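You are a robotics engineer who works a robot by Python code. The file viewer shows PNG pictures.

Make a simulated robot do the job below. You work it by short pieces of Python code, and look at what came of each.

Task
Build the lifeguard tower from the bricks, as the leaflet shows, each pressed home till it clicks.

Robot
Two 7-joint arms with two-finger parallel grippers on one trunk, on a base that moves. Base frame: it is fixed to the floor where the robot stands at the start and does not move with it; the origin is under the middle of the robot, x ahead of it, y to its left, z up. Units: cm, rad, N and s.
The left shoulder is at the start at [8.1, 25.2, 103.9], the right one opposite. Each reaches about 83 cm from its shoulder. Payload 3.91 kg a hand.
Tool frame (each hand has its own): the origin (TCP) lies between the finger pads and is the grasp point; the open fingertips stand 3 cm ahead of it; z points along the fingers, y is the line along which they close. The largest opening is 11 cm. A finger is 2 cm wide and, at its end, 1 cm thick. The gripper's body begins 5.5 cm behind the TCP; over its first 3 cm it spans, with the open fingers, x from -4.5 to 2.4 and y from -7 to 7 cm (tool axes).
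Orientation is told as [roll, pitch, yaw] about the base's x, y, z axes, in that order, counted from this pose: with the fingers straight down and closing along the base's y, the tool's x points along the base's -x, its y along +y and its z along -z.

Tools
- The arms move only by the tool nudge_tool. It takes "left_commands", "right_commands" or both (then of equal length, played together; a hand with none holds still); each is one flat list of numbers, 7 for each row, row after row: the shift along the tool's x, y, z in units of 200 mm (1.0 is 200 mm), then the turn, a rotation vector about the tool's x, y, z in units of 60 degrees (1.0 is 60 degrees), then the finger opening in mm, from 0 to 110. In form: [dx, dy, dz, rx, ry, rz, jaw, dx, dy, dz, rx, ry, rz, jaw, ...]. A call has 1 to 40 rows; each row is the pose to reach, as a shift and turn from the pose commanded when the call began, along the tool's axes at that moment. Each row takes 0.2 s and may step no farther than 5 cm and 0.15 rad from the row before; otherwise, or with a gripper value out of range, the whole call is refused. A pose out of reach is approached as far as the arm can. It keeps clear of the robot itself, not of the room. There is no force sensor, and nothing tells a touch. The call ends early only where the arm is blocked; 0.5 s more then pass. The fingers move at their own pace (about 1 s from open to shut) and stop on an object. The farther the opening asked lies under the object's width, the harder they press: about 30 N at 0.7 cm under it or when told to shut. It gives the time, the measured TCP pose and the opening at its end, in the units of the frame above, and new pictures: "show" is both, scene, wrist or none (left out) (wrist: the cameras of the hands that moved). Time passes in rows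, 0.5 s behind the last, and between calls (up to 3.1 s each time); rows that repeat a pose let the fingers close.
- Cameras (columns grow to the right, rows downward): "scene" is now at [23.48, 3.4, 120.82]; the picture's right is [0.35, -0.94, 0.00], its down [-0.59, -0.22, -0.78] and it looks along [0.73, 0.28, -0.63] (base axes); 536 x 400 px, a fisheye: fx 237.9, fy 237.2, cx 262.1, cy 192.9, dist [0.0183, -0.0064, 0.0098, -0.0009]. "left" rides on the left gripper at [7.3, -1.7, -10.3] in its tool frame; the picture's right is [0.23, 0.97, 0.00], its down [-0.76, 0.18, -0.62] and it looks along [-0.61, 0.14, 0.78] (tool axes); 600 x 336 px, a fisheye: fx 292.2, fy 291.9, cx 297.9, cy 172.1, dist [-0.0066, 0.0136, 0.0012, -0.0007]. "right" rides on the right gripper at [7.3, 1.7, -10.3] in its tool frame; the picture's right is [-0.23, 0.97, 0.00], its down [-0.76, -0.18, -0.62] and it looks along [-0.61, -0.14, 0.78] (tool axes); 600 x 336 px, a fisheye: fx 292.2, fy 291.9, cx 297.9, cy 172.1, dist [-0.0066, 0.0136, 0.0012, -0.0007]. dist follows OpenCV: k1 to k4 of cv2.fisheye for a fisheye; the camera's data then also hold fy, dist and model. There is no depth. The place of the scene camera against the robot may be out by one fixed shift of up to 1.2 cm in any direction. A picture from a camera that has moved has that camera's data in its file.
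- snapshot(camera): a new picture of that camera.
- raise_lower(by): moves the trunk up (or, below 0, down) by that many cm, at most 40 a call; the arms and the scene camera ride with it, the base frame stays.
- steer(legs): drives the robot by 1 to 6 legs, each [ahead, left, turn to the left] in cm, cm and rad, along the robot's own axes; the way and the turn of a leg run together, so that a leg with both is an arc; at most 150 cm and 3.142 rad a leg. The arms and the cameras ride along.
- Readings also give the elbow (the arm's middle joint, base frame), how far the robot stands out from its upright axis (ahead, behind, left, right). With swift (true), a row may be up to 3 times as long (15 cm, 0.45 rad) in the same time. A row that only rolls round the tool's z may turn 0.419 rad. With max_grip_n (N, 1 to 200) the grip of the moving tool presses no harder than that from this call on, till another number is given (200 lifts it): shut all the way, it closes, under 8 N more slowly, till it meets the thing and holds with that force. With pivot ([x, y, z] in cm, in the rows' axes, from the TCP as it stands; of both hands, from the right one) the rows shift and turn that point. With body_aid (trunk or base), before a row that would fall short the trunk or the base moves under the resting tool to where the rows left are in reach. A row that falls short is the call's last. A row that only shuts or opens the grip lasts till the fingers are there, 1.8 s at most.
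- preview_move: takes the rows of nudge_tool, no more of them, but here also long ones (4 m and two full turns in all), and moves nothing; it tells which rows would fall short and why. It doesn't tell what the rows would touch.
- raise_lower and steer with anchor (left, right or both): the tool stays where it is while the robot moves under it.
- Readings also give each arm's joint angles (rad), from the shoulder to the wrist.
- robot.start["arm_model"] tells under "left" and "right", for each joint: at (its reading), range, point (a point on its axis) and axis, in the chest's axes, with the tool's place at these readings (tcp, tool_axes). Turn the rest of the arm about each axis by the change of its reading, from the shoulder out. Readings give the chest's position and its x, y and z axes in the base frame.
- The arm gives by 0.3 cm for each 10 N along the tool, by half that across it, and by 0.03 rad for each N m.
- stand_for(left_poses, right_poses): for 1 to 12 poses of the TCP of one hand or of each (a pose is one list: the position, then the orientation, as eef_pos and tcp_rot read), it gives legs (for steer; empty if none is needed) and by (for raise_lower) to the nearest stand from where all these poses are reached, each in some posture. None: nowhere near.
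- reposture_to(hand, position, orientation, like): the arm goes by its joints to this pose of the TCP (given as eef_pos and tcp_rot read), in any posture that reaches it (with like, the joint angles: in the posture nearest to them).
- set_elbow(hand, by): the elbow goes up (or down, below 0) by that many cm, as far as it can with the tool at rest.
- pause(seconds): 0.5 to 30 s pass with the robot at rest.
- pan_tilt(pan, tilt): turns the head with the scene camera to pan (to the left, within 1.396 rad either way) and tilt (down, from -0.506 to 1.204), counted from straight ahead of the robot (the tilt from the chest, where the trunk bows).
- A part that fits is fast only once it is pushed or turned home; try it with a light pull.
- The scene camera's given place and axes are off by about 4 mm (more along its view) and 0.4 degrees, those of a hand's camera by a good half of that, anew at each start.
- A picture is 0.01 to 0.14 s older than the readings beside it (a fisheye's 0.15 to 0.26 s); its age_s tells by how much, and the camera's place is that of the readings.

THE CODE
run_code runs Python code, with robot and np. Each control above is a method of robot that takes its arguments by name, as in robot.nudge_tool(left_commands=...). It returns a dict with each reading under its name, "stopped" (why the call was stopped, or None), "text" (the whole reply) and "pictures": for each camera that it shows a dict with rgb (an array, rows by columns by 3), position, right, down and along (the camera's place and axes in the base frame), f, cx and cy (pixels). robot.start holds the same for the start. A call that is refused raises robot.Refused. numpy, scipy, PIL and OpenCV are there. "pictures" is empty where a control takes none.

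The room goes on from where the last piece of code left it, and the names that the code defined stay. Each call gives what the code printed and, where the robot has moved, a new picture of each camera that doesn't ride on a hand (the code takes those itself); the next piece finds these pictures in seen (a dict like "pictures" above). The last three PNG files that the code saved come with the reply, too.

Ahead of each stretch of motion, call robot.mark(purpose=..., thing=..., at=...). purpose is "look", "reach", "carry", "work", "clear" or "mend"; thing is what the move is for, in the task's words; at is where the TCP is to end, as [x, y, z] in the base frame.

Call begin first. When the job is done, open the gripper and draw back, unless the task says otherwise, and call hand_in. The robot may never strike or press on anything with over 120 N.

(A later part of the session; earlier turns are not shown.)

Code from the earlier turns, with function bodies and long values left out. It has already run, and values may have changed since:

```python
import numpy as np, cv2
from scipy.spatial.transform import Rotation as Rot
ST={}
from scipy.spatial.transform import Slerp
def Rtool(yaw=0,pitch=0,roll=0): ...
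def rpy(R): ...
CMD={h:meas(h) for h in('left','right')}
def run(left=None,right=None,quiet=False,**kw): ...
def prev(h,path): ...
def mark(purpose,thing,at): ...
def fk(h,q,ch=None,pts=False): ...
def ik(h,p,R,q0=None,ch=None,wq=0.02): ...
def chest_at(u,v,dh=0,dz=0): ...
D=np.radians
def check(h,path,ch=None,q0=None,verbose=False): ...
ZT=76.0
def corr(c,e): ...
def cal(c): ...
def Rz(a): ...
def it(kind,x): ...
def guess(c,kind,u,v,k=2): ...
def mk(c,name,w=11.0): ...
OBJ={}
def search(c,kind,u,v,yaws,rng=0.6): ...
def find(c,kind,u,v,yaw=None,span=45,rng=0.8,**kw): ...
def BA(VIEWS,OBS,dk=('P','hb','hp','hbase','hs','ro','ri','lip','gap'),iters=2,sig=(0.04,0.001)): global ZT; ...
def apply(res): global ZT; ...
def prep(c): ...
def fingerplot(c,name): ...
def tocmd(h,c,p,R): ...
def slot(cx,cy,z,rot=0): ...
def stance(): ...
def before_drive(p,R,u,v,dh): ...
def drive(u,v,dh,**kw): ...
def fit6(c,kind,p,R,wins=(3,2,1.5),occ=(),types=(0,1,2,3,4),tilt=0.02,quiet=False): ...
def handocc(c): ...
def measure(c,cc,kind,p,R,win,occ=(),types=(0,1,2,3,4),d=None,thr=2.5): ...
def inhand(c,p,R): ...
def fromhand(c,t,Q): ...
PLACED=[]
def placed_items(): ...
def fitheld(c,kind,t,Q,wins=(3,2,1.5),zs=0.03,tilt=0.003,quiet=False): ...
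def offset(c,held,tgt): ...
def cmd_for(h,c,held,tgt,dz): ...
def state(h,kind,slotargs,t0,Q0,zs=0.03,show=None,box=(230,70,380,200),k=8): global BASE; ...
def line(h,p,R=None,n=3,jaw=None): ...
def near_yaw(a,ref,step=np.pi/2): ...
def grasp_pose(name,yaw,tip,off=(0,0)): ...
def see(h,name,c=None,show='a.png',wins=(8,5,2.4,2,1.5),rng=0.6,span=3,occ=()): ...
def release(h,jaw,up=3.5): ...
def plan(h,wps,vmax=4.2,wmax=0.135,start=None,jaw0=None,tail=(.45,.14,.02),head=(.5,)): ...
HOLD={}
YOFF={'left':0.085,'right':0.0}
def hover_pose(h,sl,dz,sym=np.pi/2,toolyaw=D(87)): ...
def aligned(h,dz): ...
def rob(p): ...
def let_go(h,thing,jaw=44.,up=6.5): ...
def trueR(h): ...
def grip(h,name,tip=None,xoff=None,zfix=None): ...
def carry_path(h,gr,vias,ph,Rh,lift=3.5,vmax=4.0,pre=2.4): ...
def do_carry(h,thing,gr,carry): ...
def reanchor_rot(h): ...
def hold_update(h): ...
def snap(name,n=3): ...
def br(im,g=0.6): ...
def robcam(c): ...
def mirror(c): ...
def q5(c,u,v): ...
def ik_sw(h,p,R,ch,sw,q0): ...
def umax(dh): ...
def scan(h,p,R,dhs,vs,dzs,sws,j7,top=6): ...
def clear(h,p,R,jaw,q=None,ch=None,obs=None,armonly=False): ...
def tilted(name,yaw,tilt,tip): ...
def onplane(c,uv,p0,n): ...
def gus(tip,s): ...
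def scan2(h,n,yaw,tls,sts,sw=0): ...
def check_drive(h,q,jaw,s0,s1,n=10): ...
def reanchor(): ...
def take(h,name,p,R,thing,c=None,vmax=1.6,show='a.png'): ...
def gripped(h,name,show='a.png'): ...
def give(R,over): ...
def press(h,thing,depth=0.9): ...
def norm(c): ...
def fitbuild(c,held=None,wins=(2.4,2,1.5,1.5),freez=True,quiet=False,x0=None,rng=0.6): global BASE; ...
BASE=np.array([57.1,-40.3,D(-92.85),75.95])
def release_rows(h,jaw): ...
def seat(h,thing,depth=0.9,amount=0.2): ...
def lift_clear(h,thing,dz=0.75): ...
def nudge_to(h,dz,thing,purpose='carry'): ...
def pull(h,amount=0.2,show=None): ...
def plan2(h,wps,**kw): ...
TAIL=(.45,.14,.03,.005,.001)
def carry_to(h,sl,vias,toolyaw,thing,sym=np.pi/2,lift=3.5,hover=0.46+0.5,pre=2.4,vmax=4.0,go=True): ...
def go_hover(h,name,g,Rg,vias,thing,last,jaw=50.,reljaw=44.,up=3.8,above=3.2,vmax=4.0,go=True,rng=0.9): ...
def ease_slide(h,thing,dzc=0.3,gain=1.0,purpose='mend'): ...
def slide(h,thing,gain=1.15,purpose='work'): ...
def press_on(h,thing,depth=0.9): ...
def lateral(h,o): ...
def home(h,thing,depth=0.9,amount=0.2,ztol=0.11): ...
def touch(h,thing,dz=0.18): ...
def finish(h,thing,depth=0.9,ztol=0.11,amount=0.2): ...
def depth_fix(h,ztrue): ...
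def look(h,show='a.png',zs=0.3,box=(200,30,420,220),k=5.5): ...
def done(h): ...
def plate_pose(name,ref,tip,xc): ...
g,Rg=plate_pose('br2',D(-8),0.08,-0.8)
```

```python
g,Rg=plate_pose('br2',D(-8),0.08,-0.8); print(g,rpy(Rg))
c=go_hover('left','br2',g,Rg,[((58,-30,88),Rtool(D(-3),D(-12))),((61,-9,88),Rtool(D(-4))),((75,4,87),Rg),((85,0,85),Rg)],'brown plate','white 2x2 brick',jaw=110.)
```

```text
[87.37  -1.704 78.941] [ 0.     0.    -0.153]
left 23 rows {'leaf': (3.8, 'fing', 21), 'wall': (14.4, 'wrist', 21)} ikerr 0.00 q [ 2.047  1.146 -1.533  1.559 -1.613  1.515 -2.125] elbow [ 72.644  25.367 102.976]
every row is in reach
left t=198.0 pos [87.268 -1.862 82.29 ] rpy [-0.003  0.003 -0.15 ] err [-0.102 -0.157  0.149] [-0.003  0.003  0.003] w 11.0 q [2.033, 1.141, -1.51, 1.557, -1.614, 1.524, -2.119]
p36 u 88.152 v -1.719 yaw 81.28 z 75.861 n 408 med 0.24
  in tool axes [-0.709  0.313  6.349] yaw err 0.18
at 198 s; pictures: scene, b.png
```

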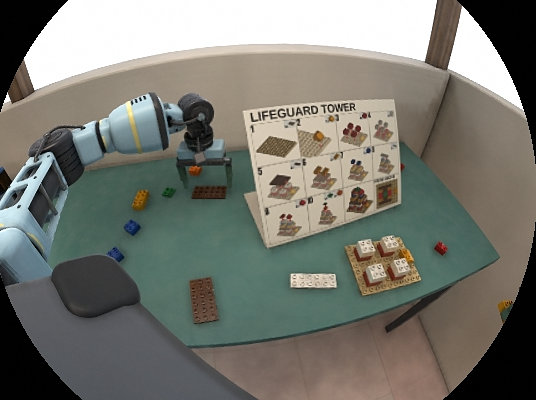

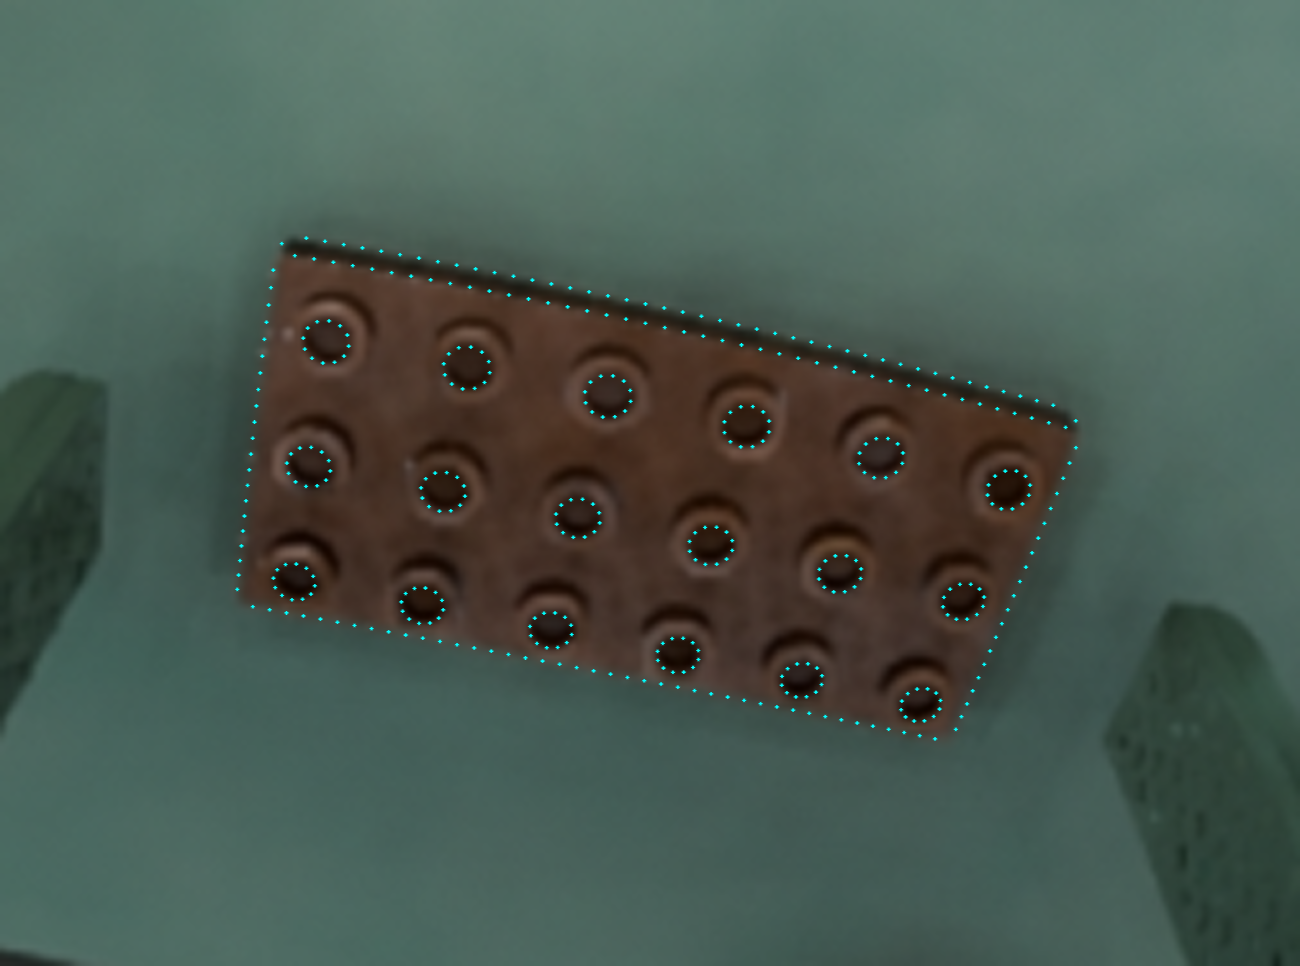

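```python
g,Rg=plate_pose('br2',D(-8),0.08,-0.8); print(g,rpy(Rg),YOFF)
c=take('left','br2',g,Rg,'brown plate'); print(HOLD['left'])
```

```text
[87.362 -1.597 78.941] [ 0.     0.    -0.152] {'left': 0.085, 'right': -0.12}
left t=200.4 pos [87.21  -1.527 78.91 ] rpy [-0.001  0.002 -0.158] err [-0.097 -0.053  0.039] [-0.001  0.002 -0.002] w 9.47 q [1.972, 1.138, -1.524, 1.546, -1.641, 1.454, -2.133]
  expected [-0.788  0.085  3.2  ]
held p36 n 447 rms 0.44 t [-0.685  0.082  3.033] d [ 0.001 -0.002 -0.004 -0.    -0.001 -0.004]
('br2', 'p36', array([-0.685,  0.082,  3.033]), array([[ 0.   ,  1.   , -0.001],
       [ 1.   , -0.   , -0.   ],
       [-0.   , -0.001, -1.   ]]))
at 200 s; pictures: scene, a.png
```

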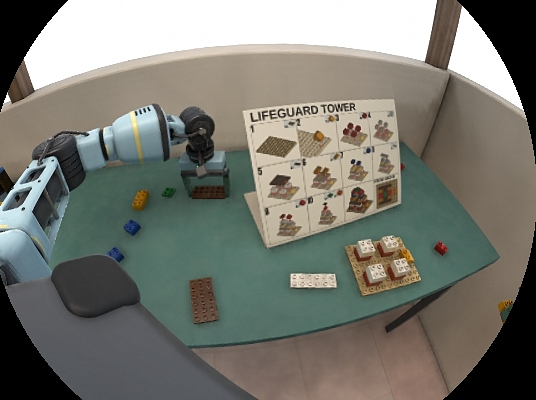

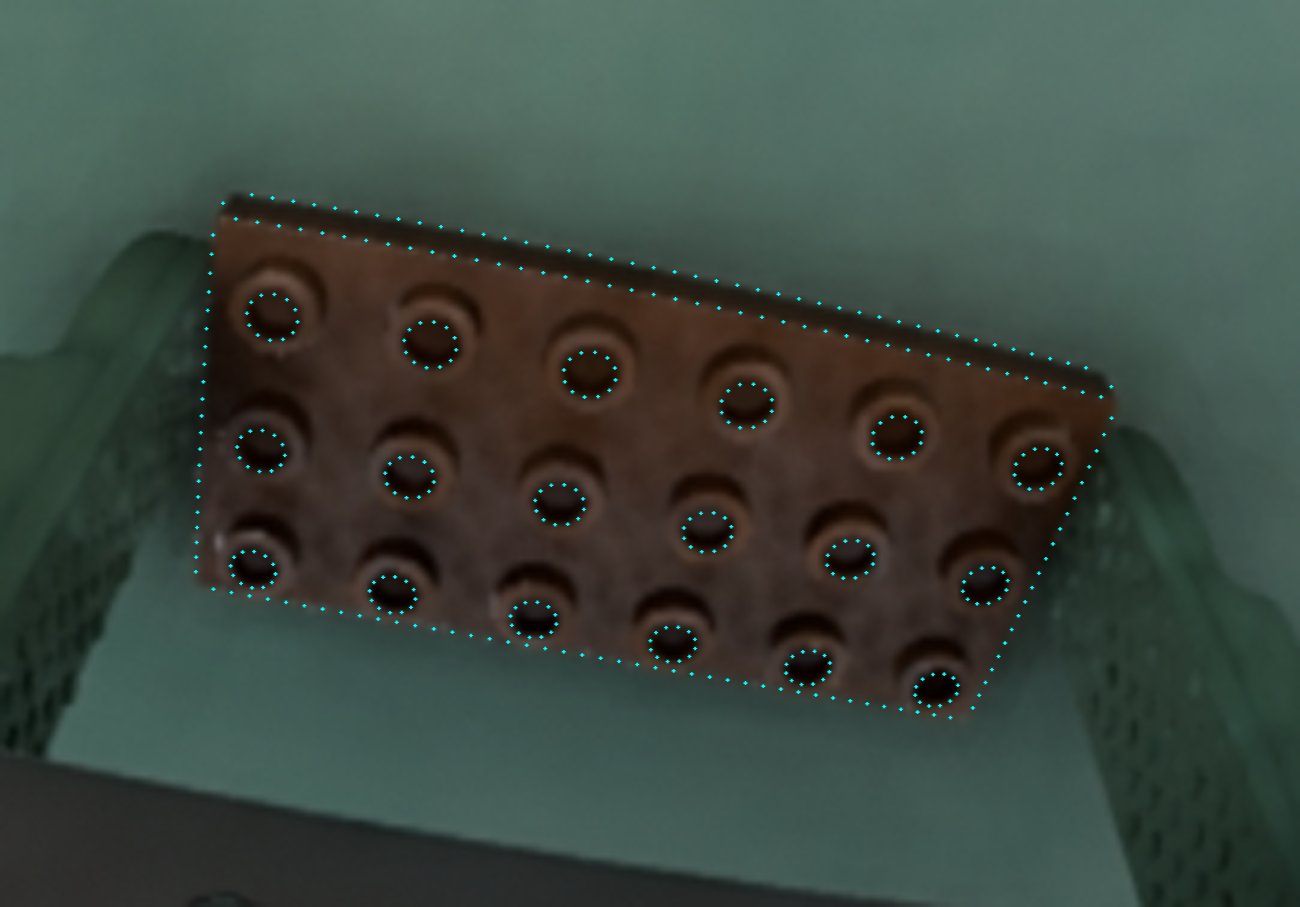

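```python
o=carry_to('left',(4,2.5,3.84,0),[((79,3,85.5),Rg),((63,-7,87),Rtool(D(-5))),((56,-28,87),)],D(-3),'brown plate',sym=np.pi,go=False)
```

```text
left 23 rows {'leaf': (4.8, 'wrist', 0), 'wall': (14.5, 'wrist', 0)} ikerr 0.00 q [ 2.104  0.025 -1.538  1.241 -1.626  1.587 -1.219] elbow [ 63.492  -8.977 103.075]
every row is in reach (4, 2.5, 3.84, 3.141592653589793) [-0.    -0.001 -0.049]
at 200 s; pictures: scene
```

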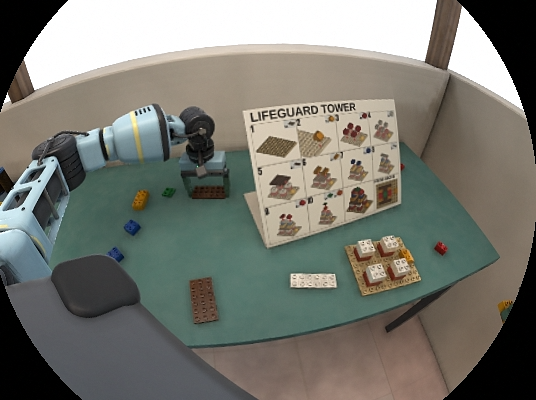

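```python
_check=check
def check(h,path,ch=None,q0=None,verbose=False):
    w=ST[h+'_width']*10
    return _check(h,[(p,R,max(j,w if j<1 else j)) for p,R,j in path],ch,q0,verbose)
vias=[((79,3,85.5),Rg),((63,-7,87),Rtool(D(-5))),((56,-28,87),)]
ph,Rh=hover_pose('left',(4,2.5,3.84,0),0.96,sym=np.pi,toolyaw=D(-3)); p,R=CMD['left']
path=plan('left',[(p+[0,0,3.5],R)]+[(v[0],Rh) if len(v)==1 else v for v in vias]+[(ph+[0,0,2.4],Rh),(ph,Rh)],vmax=4.0,tail=TAIL)
cl=[clear('left',p,R,96,ik('left',p,R,np.array(ST['left_joint angles']))[0],None)['leaf'] for p,R,j in path]; print(cl)
if min(c[0] for c in cl)>2.5:
    o=carry_to('left',(4,2.5,3.84,0),vias,D(-3),'brown plate',sym=np.pi)
```

```text
[(3.7, 'fing'), (5.2, 'wrist'), (7.7, 'wrist'), (8.7, 'body'), (7.7, 'body'), (6.5, 'body'), (5.5, 'body'), (5.7, 'fing'), (6.7, 'fing'), (8.2, 'fing'), (9.3, 'fing'), (10.1, 'fing'), (10.4, 'fore'), (10.4, 'fore'), (9.0, 'elbow'), (8.1, 'elbow'), (8.3, 'elbow'), (9.7, 'elbow'), (9.3, 'elbow'), (9.1, 'elbow'), (9.1, 'elbow'), (9.1, 'elbow'), (9.1, 'elbow')]
left 23 rows {'leaf': (3.7, 'fing', 0), 'wall': (14.5, 'wrist', 0)} ikerr 0.00 q [ 2.104  0.025 -1.538  1.241 -1.626  1.587 -1.219] elbow [ 63.492  -8.977 103.075]
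every row is in reach (4, 2.5, 3.84, 3.141592653589793) [-0.    -0.001 -0.049]
left t=205.3 pos [ 54.136 -38.554  84.46 ] rpy [-0.003  0.001 -0.046] err [-0.154 -0.121  0.077] [-0.003  0.002  0.003] w 9.47 q [2.101, 0.021, -1.534, 1.241, -1.628, 1.587, -1.213]
  off [-0.107  0.127  1.114] rot [-0.003  0.003  0.008] held [-0.704  0.089  3.055] base [ 57.556 -40.126  75.904] -92.79 tcp-cmd [ 0.094 -0.126  0.167] w 9.47
at 205 s; pictures: scene, a.png
```

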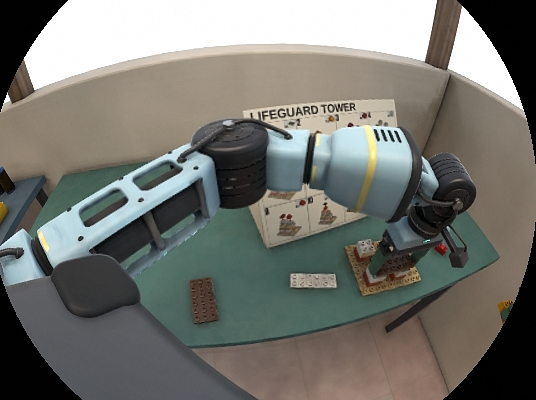

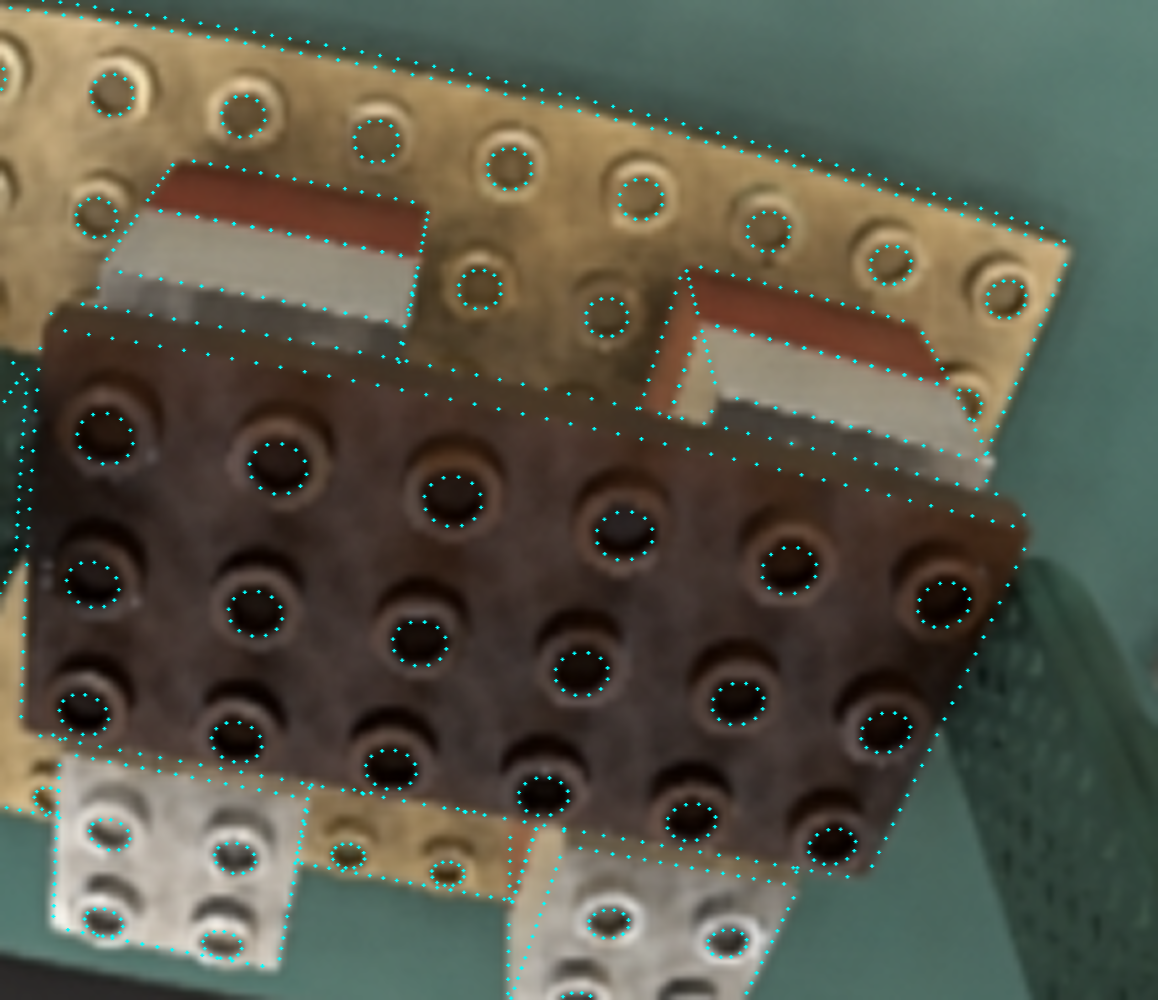

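```python
o=touch('left','brown plate')
```

```text
off [-0.066 -0.059  0.407] rot [ 0.    -0.002 -0.001] held [-0.707  0.091  3.058] base [ 57.394 -40.005  75.903] -92.92 tcp-cmd [-0.029 -0.081  0.397] w 9.47
at 207 s; pictures: scene, a.png
```

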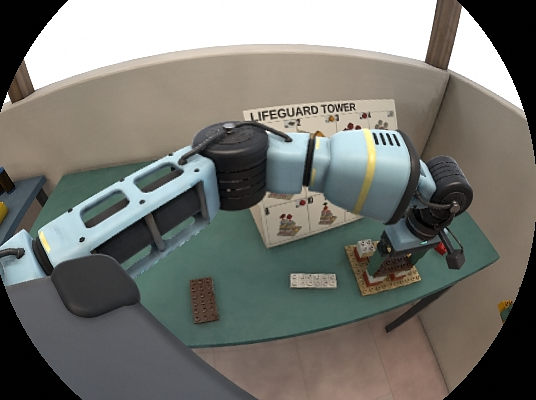

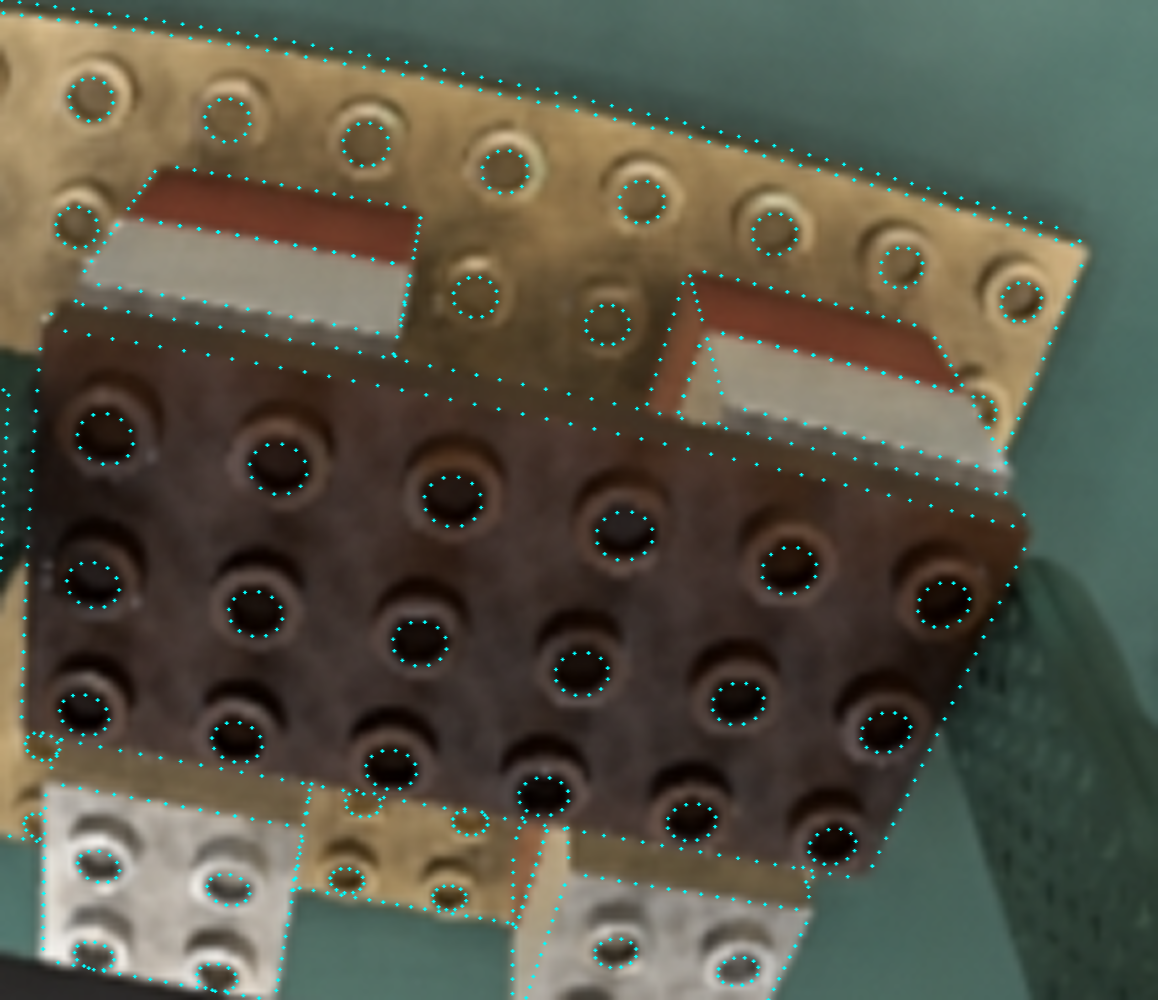

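```python
print(lateral('left',o)); o=slide('left','brown plate'); print(lateral('left',o))
```

```text
0.07459209484600289
left t=207.5 pos [ 54.361 -38.407  83.74 ] rpy [-0.005  0.001 -0.055] err [-0.05  -0.156  0.291] [-0.005  0.003  0.001] w 9.47 q [2.091, 0.026, -1.541, 1.241, -1.635, 1.576, -1.227]
  off [-0.005 -0.009  0.339] rot [0.002 0.    0.001] held [-0.7    0.089  3.053] base [ 57.414 -39.982  75.983] -93.05 tcp-cmd [-0.006 -0.059  0.406] w 9.47
0.017180938931577266
at 208 s; pictures: scene, a.png
```

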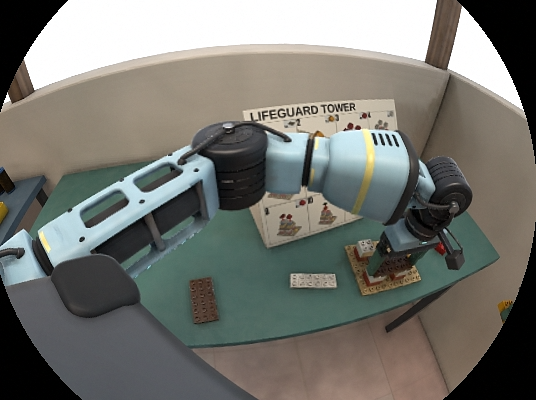

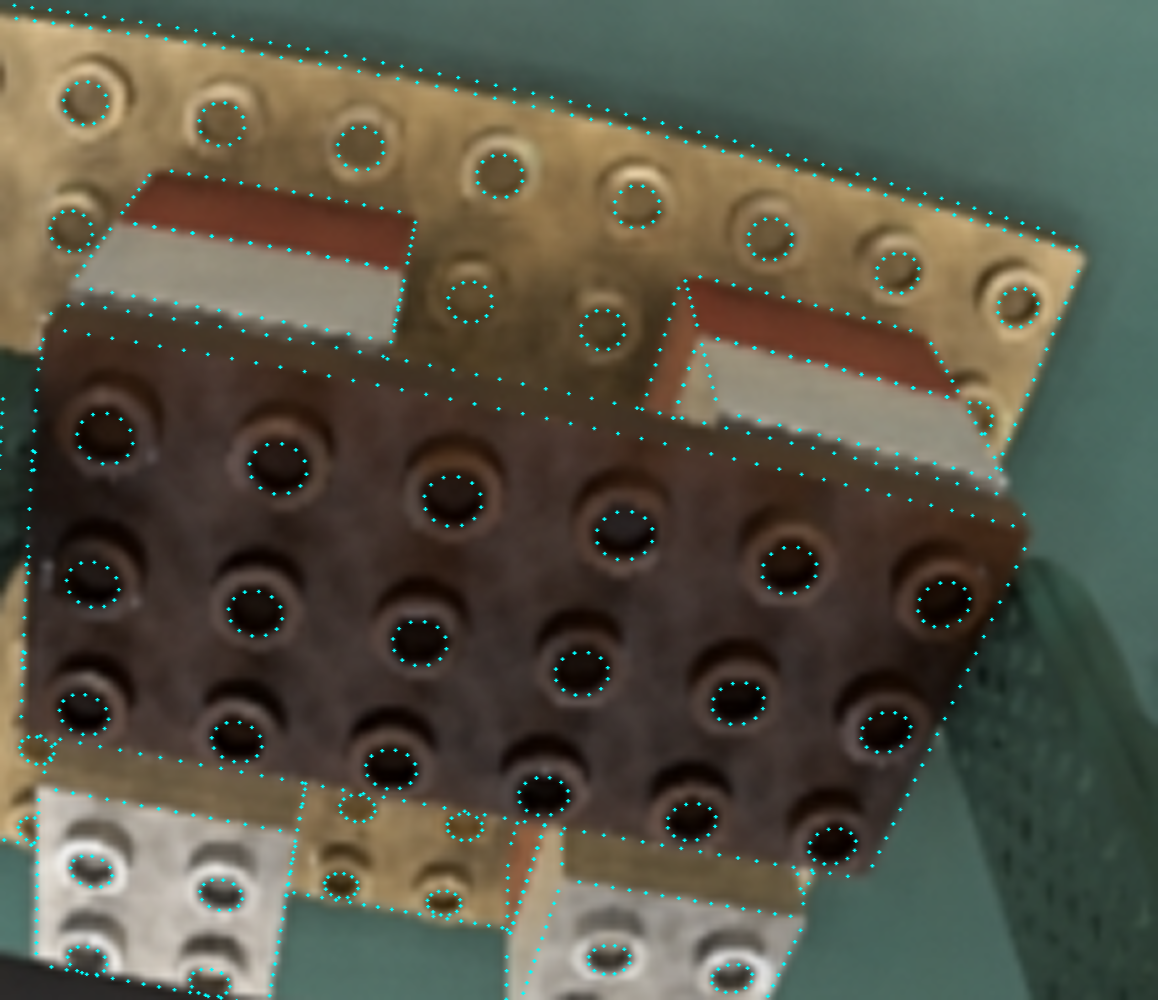

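```python
o=press_on('left','brown plate',1.4)
```

```text
left t=208.8 pos [ 54.344 -38.432  83.49 ] rpy [-0.005  0.001 -0.055] err [-0.068 -0.181  1.633] [-0.005  0.003  0.001] w 9.47 q [2.086, 0.023, -1.545, 1.232, -1.641, 1.571, -1.232]
  off [-0.002 -0.013  0.014] rot [-0.     0.002 -0.   ] held [-0.707  0.088  3.052] base [ 57.406 -40.103  75.897] -92.91 tcp-cmd [-0.026 -0.177  1.585] w 9.47
at 209 s; pictures: scene, a.png
```

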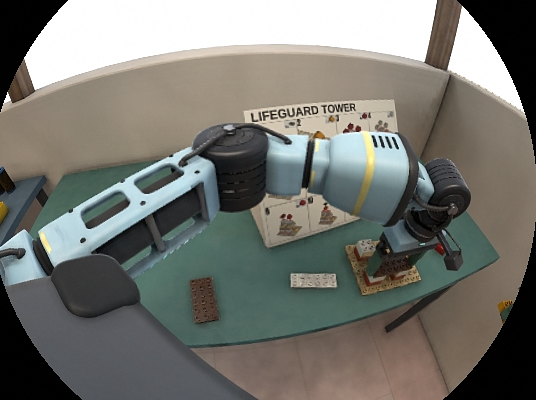

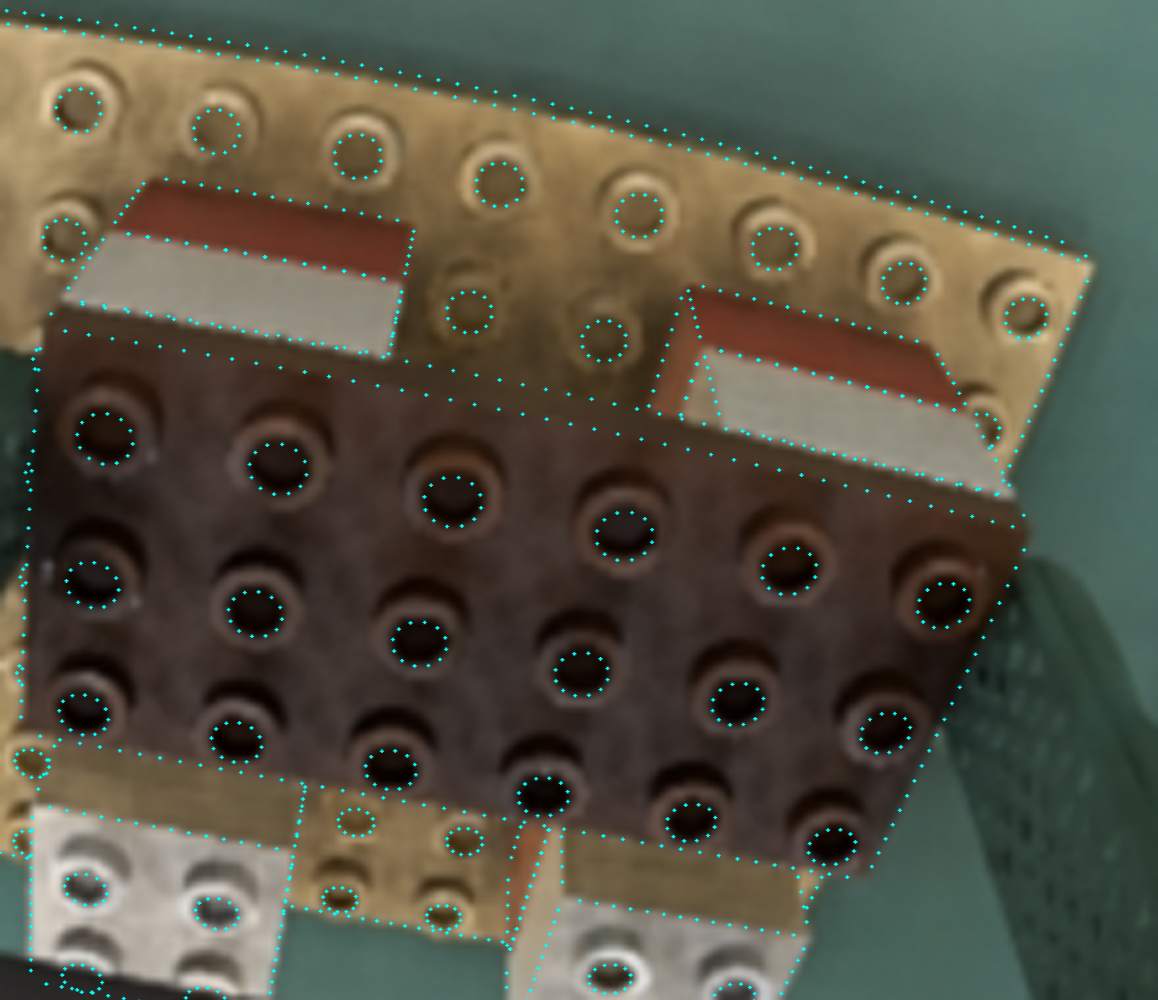

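```python
o=pull('left',0.36)
if abs(o[0][2])<0.11 and lateral('left',o)<0.09: done('left'); print('SEATED',PLACED[-1])
```

```text
left t=209.9 pos [ 54.328 -38.298  83.75 ] rpy [-0.003  0.001 -0.055] err [-0.083 -0.047  0.121] [-0.003  0.002  0.001] w 9.47 q [2.091, 0.028, -1.541, 1.244, -1.635, 1.578, -1.225]
  off [-0.007 -0.013  0.006] rot [-0.001  0.001 -0.001] held [-0.71   0.088  3.055] base [ 57.535 -39.988  76.259] -92.83 tcp-cmd [ 0.096 -0.075  0.17 ] w 9.47
SEATED ('br2', 'p36', 4, 2.5, 3.84, 3.141592653589793)
at 210 s; pictures: scene, d.png
```

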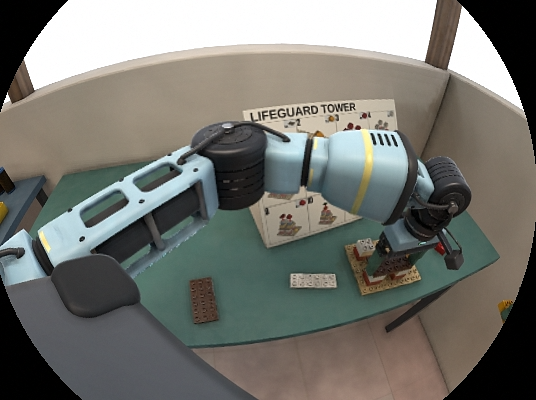

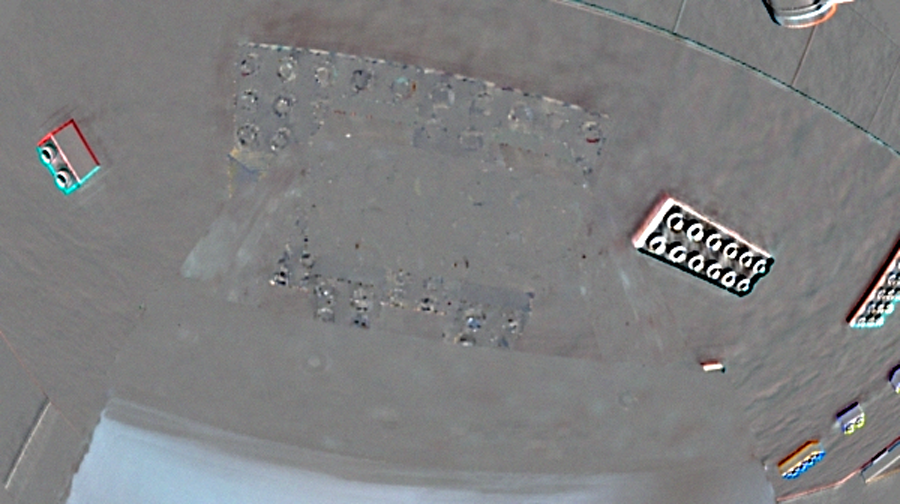

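```python
print(stance(), CMD['right'][0], np.degrees(rpy(CMD['right'][1])), ST['right_joint angles'], ST['left_joint angles'])
print({k:(v[0],np.round(v[1],2)) for k,v in OBJ.items()})
```

```text
(np.float64(17.827550771170557), np.float64(2.6059419604695755), np.float64(-0.7623824295377313)) [ 32.444 -60.444  86.28 ] [  0.056  -0.056 161.175] [2.173, 1.021, -1.581, 1.677, -1.559, 1.58, 0.227] [2.091, 0.028, -1.541, 1.244, -1.635, 1.578, -1.225]
{'ys': ('slope', array([73.31, -0.82,  0.51, 75.86])), 'rs1': ('slope', array([ 56.91, -59.62,  -1.1 ,  75.86])), 'base': ('base', array([ 57.35, -40.27,  -1.62,  75.86])), 'wp': ('p26', array([ 57.29, -22.7 ,   1.35,  75.86])), 'r1': ('b22', array([ 55.19, -10.2 ,  -0.14,  75.86])), 'w1': ('b22', array([51.86,  8.9 ,  0.58, 75.86])), 'w2': ('b22', array([66.37, -0.36,  0.31, 75.86])), 'br1': ('p36', array([56.53,  0.07,  0.1 , 75.86])), 'bl1': ('b22', array([68.36, 22.12, -0.77, 75.86])), 'br2': ('p36', array([88.15, -1.72,  1.42, 75.86])), 'bl2': ('b22', array([77.08, 19.25, -0.6 , 75.86])), 'y4b': ('b24', array([ 70.43, -67.55,  -1.1 ,  75.86])), 'rs2': ('slope', array([ 91.5 , -67.39,  -1.05,  75.86])), 'y4': ('b24', array([87.26, 18.84, -1.67, 75.86])), 'gr': ('p22', array([90.09, 10.55, -0.37, 75.86])), 'r2': ('b22', array([98.63, 16.63, -0.21, 75.86])), 'w3': ('b22', array([98.43, 26.05,  0.36, 75.86])), 'w4': ('b22', array([104.81,  19.72,  -0.18,  75.86])), 'or': ('b22', array([98.67,  2.71, -0.36, 75.86])), 'r3': ('b22', array([ 97.83, -26.55,  -0.21,  75.86])), 'r4': ('b22', array([ 99.02, -47.59,  -0.2 ,  75.86])), 'bk': ('b22', array([100.43, -59.95,  -0.41,  75.86]))}
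at 210 s; pictures: none, as the robot has not moved
```

```python
def testM(u,v,dh):
    ch=chest_at(u,v,D(dh)); out=[]
    bu,bv=57.4,-40.1
    T=[('left','br1',(56.5,0.9,78.94),95.8),('left','br1hov',(56.5,0.9,83),95.8),('left','farplate',(60.7,-38.7,83.4),-3),('left','y4',(87.3,18.8,79.8),84.3+90),('left','y4alt',(87.3,18.8,79.8),-5.7),
       ('left','y4slot',(57.6,-35.3,84.9),-3),('left','bl1',(68.4,22.1,79.8),46),('left','bl2',(77.1,19.3,79.8),56),('left','blslotR',(57.3,-41.7,86.8),-3),('left','blslotR87',(57.3,-41.7,90),87),('left','wp',(57.3,-22.7,78.94),-12.5),('left','wpslot',(57.4,-38.5,91),-3),
       ('right','y4bslot',(57.3,-41.7,85),177),('right','y4bslot',(57.3,-41.7,89),177)]
    for h,n,p,yw in T:
        q=np.array(ST[h+'_joint angles']); p0,R0=fk(h,q,ch); R=Rtool(D(yw)); sl=Slerp([0,1],Rot.from_matrix([R0,R]))
        for t in np.linspace(0.1,1,10): q,e=ik(h,p0+(np.array(p)-p0)*t,sl(t).as_matrix(),q,ch)
        print(n,'err %.2f'%e,np.round(q,2),clear(h,np.array(p),R,60,q,ch),fk(h,q,ch,True)[2][3].round(0))
testM(10,-7,-30)
print(robot.start['arm_model']['left']['range'] if isinstance(robot.start['arm_model']['left'],dict) and 'range' in robot.start['arm_model']['left'] else robot.start['arm_model']['left'])
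```

```text
br1 err 0.00 [ 1.93  1.28 -1.55  2.38 -1.76  1.48  0.17] {'leaf': (12.8, 'cam'), 'wall': (44.8, 'wrist')} [ 56.  32. 101.]
br1hov err 0.00 [ 2.02  1.29 -1.5   2.4  -1.64  1.56  0.17] {'leaf': (14.4, 'cam'), 'wall': (44.8, 'wrist')} [ 56.  32. 102.]
farplate err 0.00 [ 2.11  0.01 -1.54  1.04 -1.63  1.58 -1.65] {'leaf': (9.5, 'fing'), 'wall': (40.6, 'wrist')} [ 57.  -8. 102.]
y4 err 0.00 [ 1.99  1.15 -1.47  1.04 -1.6   1.49  0.31] {'leaf': (23.1, 'wrist'), 'wall': (11.6, 'cam')} [ 58.  28. 101.]
y4alt err 0.00 [ 2.03  1.15 -1.53  1.04 -1.57  1.47 -2.83] {'leaf': (23.1, 'wrist'), 'wall': (16.8, 'wrist')} [ 58.  28. 102.]
y4slot err 0.00 [ 2.13  0.14 -1.52  1.33 -1.61  1.61 -1.47] {'leaf': (12.4, 'fing'), 'wall': (43.3, 'elbow')} [ 59.  -4. 103.]
bl1 err 0.00 [ 1.99  1.72 -1.58  1.95 -1.61  1.4  -1.58] {'leaf': (27.4, 'cam'), 'wall': (33.4, 'body')} [ 44.  41. 104.]
bl2 err 0.00 [ 2.    1.46 -1.55  1.62 -1.59  1.44 -1.49] {'leaf': (21.9, 'cam'), 'wall': (24.6, 'body')} [ 51.  36. 103.]
blslotR err 0.00 [ 2.16 -0.1  -1.51  0.97 -1.6   1.62 -1.61] {'leaf': (14.5, 'fing'), 'wall': (44.0, 'wrist')} [ 55. -11. 104.]
blslotR87 err 0.00 [ 2.21 -0.11 -1.47  0.95 -1.59  1.68 -0.04] {'leaf': (13.7, 'fing'), 'wall': (44.0, 'wrist')} [ 55. -11. 106.]
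wp err 0.00 [ 2.03  0.51 -1.6   1.82 -1.7   1.51 -1.52] {'leaf': (8.1, 'body'), 'wall': (40.0, 'elbow')} [ 63.   8. 100.]
wpslot err 0.00 [ 2.22  0.02 -1.47  1.15 -1.56  1.69 -1.54] {'leaf': (16.1, 'fing'), 'wall': (43.9, 'wrist')} [ 57.  -8. 106.]
y4bslot err 0.00 [ 2.17  0.29 -1.58  1.35 -1.56  1.57  0.59] {'leaf': (13.3, 'cam'), 'wall': (36.9, 'elbow')} [ 29. -55. 104.]
y4bslot err 0.00 [ 2.23  0.28 -1.55  1.34 -1.51  1.62  0.59] {'leaf': (15.2, 'cam'), 'wall': (37.0, 'elbow')} [ 29. -55. 106.]
[[-1.15192, 2.96706], [-0.40143, 2.56563], [-2.56563, 2.56563], [0.03491, 2.51327], [-2.86234, 2.86234], [-2.00713, 2.00713], [-3.00197, 3.00197]]
at 210 s; pictures: none, as the robot has not moved
```

```python
M=(9.3,-7.7,D(-30))
h='left'
rel=release_rows(h,110.); p,R,_=rel[-1]; BASE[3]=ZT+0.05
rel=[(rel[0][0]+[0,0,0.08],R,0.),(rel[0][0]+[0,0,0.08],R,110.)]; p=rel[-1][0]
path=plan(h,[(p+[0,0,3],R,110.),(p+[-0.5,2,6],R,110.)],vmax=3.5,start=(p,R),jaw0=110.,tail=(.45,.1))
q=check(h,path); print(prev(h,rel+path))
check_drive('left',q,110,stance(),M); check_drive('right',np.array(ST['right_joint angles']),32,stance(),M)
```

```text
left 4 rows {'leaf': (9.2, 'elbow', 0), 'wall': (37.5, 'elbow', 3)} ikerr 0.00 q [ 2.17   0.086 -1.485  1.365 -1.57   1.661 -1.161] elbow [ 64.96   -7.569 105.611]
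every row is in reach
drive left {'leaf': (8.8, 'elbow', np.float64(0.0)), 'wall': (37.4, 'elbow', np.float64(0.0)), 'table': (np.float64(15.9), 'chest', np.float64(0.0))} end [ 53.5 -37.1  88.3]
drive right {'leaf': (34.0, 'cam', np.float64(1.0)), 'wall': (25.0, 'wrist', np.float64(1.0)), 'table': (np.float64(15.9), 'chest', np.float64(0.0))} end [ 38.2 -65.6  85.3]
at 210 s; pictures: scene
```

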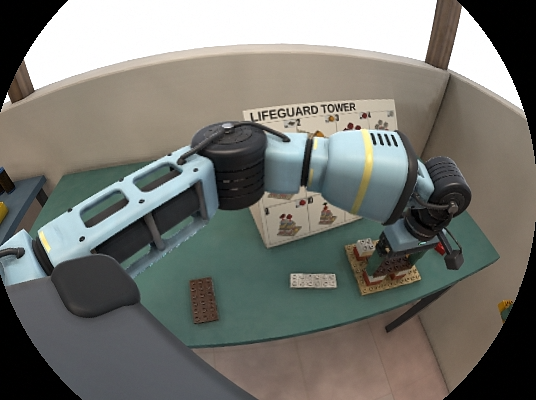

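```python
mark('clear','brown plate',path[-1][0]); run(left=rel+path)
mark('reach','second brown plate',np.array([56.5,0.9,78.94])); r=drive(*M); reanchor()
g,Rg=plate_pose('br1',D(96),0.08,0.8); print(g,np.degrees(rpy(Rg)))
def to_hover(h,name,g,Rg,vias,thing,jaw=50.,above=3.2,vmax=4.0,go=True,rng=0.9):
    path=plan(h,[(v[0],v[1] if len(v)>1 else Rg,jaw) for v in vias]+[(g+[0,0,above],Rg,jaw)],vmax=vmax,tail=TAIL[:4])
    check(h,path); t=prev(h,path); print(t)
    if not go or 'every row' not in t: return None
    mark('reach',thing,g); run(**{h:path}); return see(h,name,rng=rng,span=4.5,show='b.png')
to_hover('left','br1',g,Rg,[((55.5,-12,87),Rtool(D(65)))],'second brown plate',jaw=110.,go=False)
```

```text
left t=211.7 pos [ 53.944 -36.427  89.43 ] rpy [-0.005  0.001 -0.055] err [ 0.032 -0.176  0.061] [-0.005  0.003  0.001] w 10.95 q [2.171, 0.08, -1.482, 1.356, -1.571, 1.662, -1.164]
stance 9.502139159906694 -7.50598770221266 -29.30005492965821 t 213.8 out [63.9, 31.4, 31.7, 58.8]
[56.449  0.868 78.941] [ 0.     0.    95.819]
left 15 rows {'leaf': (7.8, 'fing', 7), 'wall': (40.5, 'elbow', 4)} ikerr 0.00 q [ 1.991  1.282 -1.527  2.373 -1.68   1.528  0.138] elbow [ 54.594  31.626 102.794]
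every row is in reach
at 214 s; pictures: scene
```

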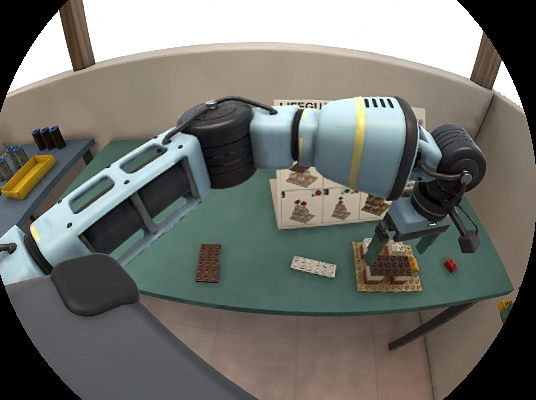

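```python
c=to_hover('left','br1',g,Rg,[((55.5,-12,87),Rtool(D(65)))],'second brown plate',jaw=110.,rng=1.2)
```

```text
left 15 rows {'leaf': (7.8, 'fing', 7), 'wall': (40.5, 'elbow', 4)} ikerr 0.00 q [ 1.991  1.282 -1.527  2.373 -1.68   1.528  0.138] elbow [ 54.594  31.626 102.794]
every row is in reach
left t=216.8 pos [56.574  0.685 82.07 ] rpy [0.    0.002 1.667] err [ 0.126 -0.183 -0.071] [-0.002 -0.    -0.006] w 10.95 q [1.95, 1.283, -1.484, 2.372, -1.686, 1.536, 0.129]
p36 u 56.439 v 0.140 yaw 5.66 z 75.861 n 429 med 0.27
  in tool axes [0.818 0.275 6.315] yaw err -0.15
at 217 s; pictures: scene, b.png
```

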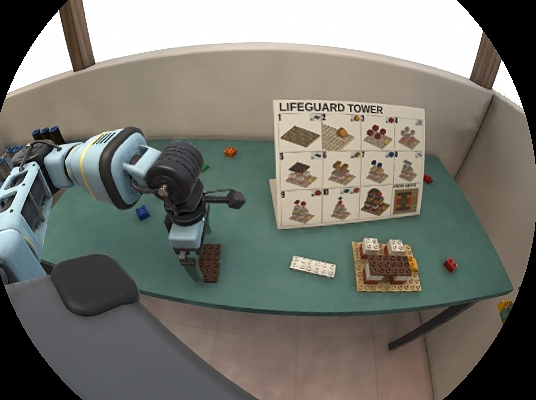

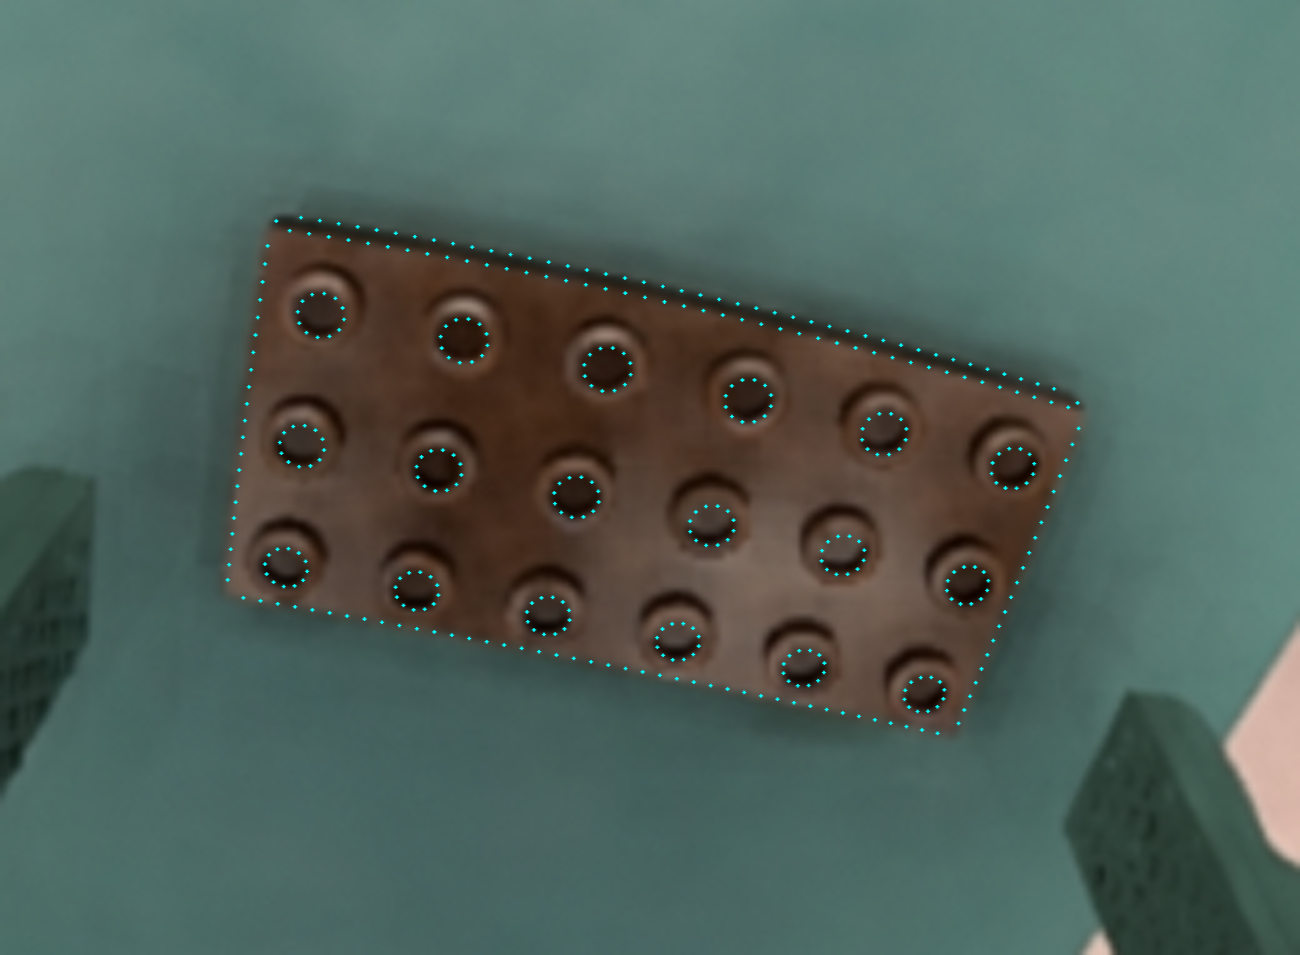

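```python
g,Rg=plate_pose('br1',D(96),0.08,0.8)
c=take('left','br1',g,Rg,'second brown plate'); print(HOLD['left'])
vias=[((56.5,-12,85),Rtool(D(55))),((59,-30,87),)]
o=carry_to('left',(4,5.5,3.84,0),vias,D(-3),'second brown plate',sym=np.pi,lift=2.5,hover=1.5,pre=1.8,go=False)
```

```text
left t=219.0 pos [56.443  0.777 79.   ] rpy [0.    0.002 1.676] err [ 0.185 -0.04   0.092] [-0.002 -0.     0.001] w 9.46 q [1.874, 1.272, -1.518, 2.358, -1.778, 1.477, 0.141]
  expected [0.818 0.085 3.116]
held p36 n 421 rms 0.47 t [1.004 0.098 3.058] d [-0.002  0.001  0.003  0.     0.001  0.003]
('br1', 'p36', array([1.004, 0.098, 3.058]), array([[ 0.   , -1.   ,  0.002],
       [-1.   , -0.   , -0.   ],
       [ 0.   , -0.002, -1.   ]]))
left 21 rows {'leaf': (6.9, 'fing', 5), 'wall': (40.3, 'wrist', 16)} ikerr 0.00 q [ 2.102  0.009 -1.501  1.009 -1.646  1.604 -1.679] elbow [ 56.256  -8.172 103.161]
every row is in reach (4, 5.5, 3.84, 0.0) [-0.     0.002 -0.049]
at 219 s; pictures: scene, a.png
```

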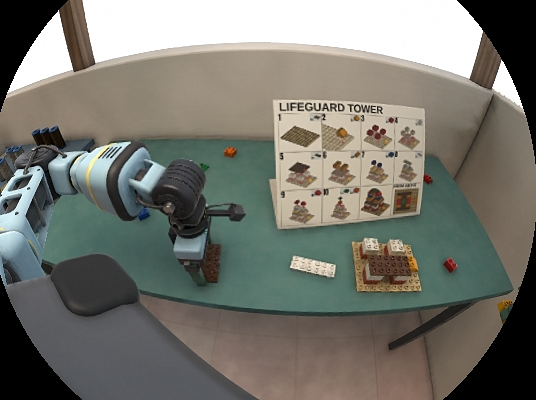

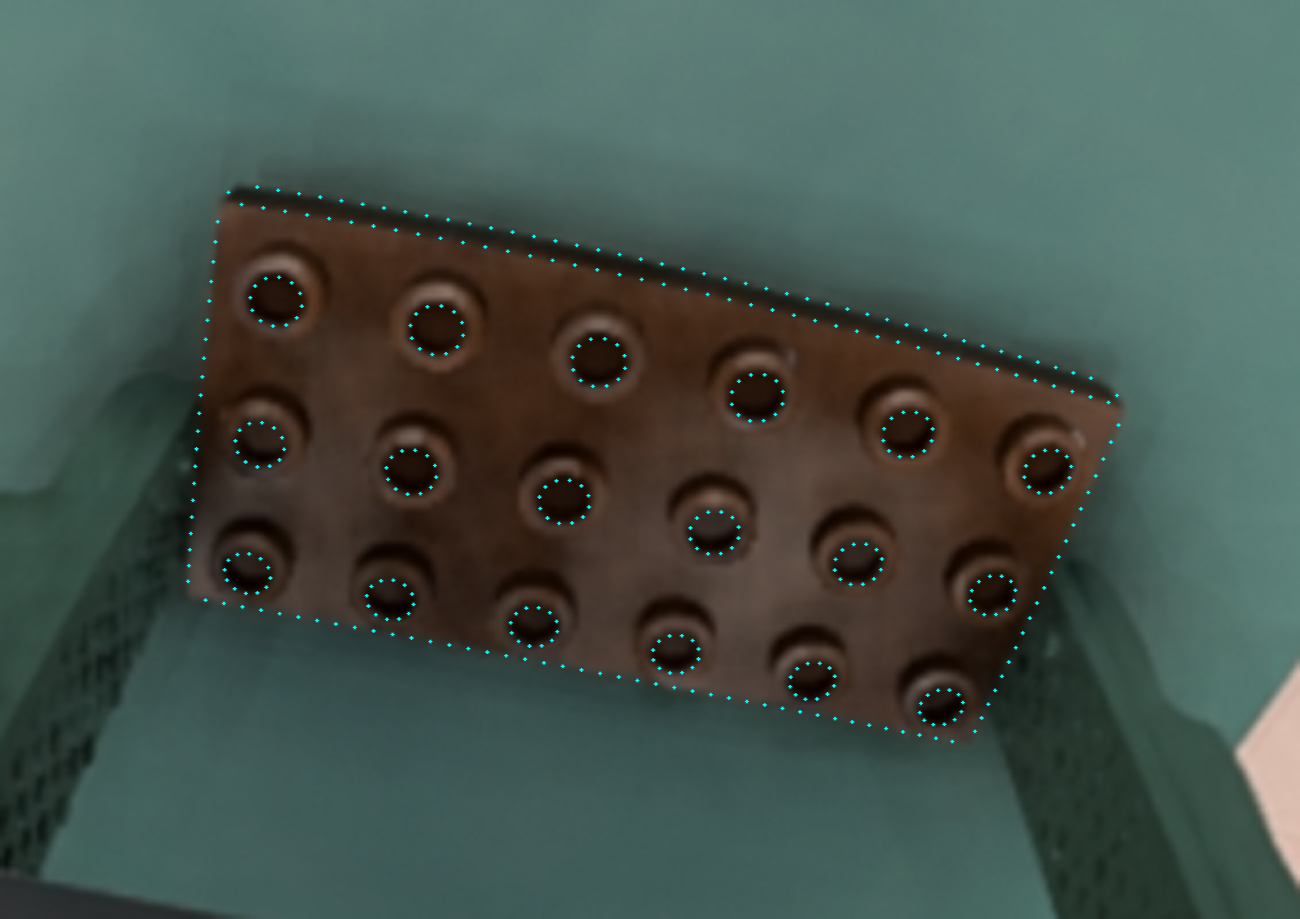

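```python
o=carry_to('left',(4,5.5,3.84,0),vias,D(-3),'second brown plate',sym=np.pi,lift=2.5,hover=1.3,pre=1.8)
```

```text
left 21 rows {'leaf': (6.9, 'fing', 5), 'wall': (40.3, 'wrist', 16)} ikerr 0.00 q [ 2.099  0.009 -1.503  1.009 -1.648  1.601 -1.679] elbow [ 56.252  -8.17  103.056]
every row is in reach (4, 5.5, 3.84, 0.0) [-0.     0.002 -0.049]
left t=223.3 pos [ 61.142 -38.636  84.85 ] rpy [-0.005  0.003 -0.051] err [0.128 0.019 0.103] [-0.005  0.002 -0.002] w 9.46 q [2.103, 0.009, -1.51, 1.011, -1.642, 1.592, -1.679]
  off [0.002 0.237 1.236] rot [ 0.    -0.005 -0.   ] held [1.009 0.095 3.048] base [ 57.494 -40.181  75.908] -93.07 tcp-cmd [ 0.204 -0.204 -0.075] w 9.46
at 223 s; pictures: scene, a.png
```

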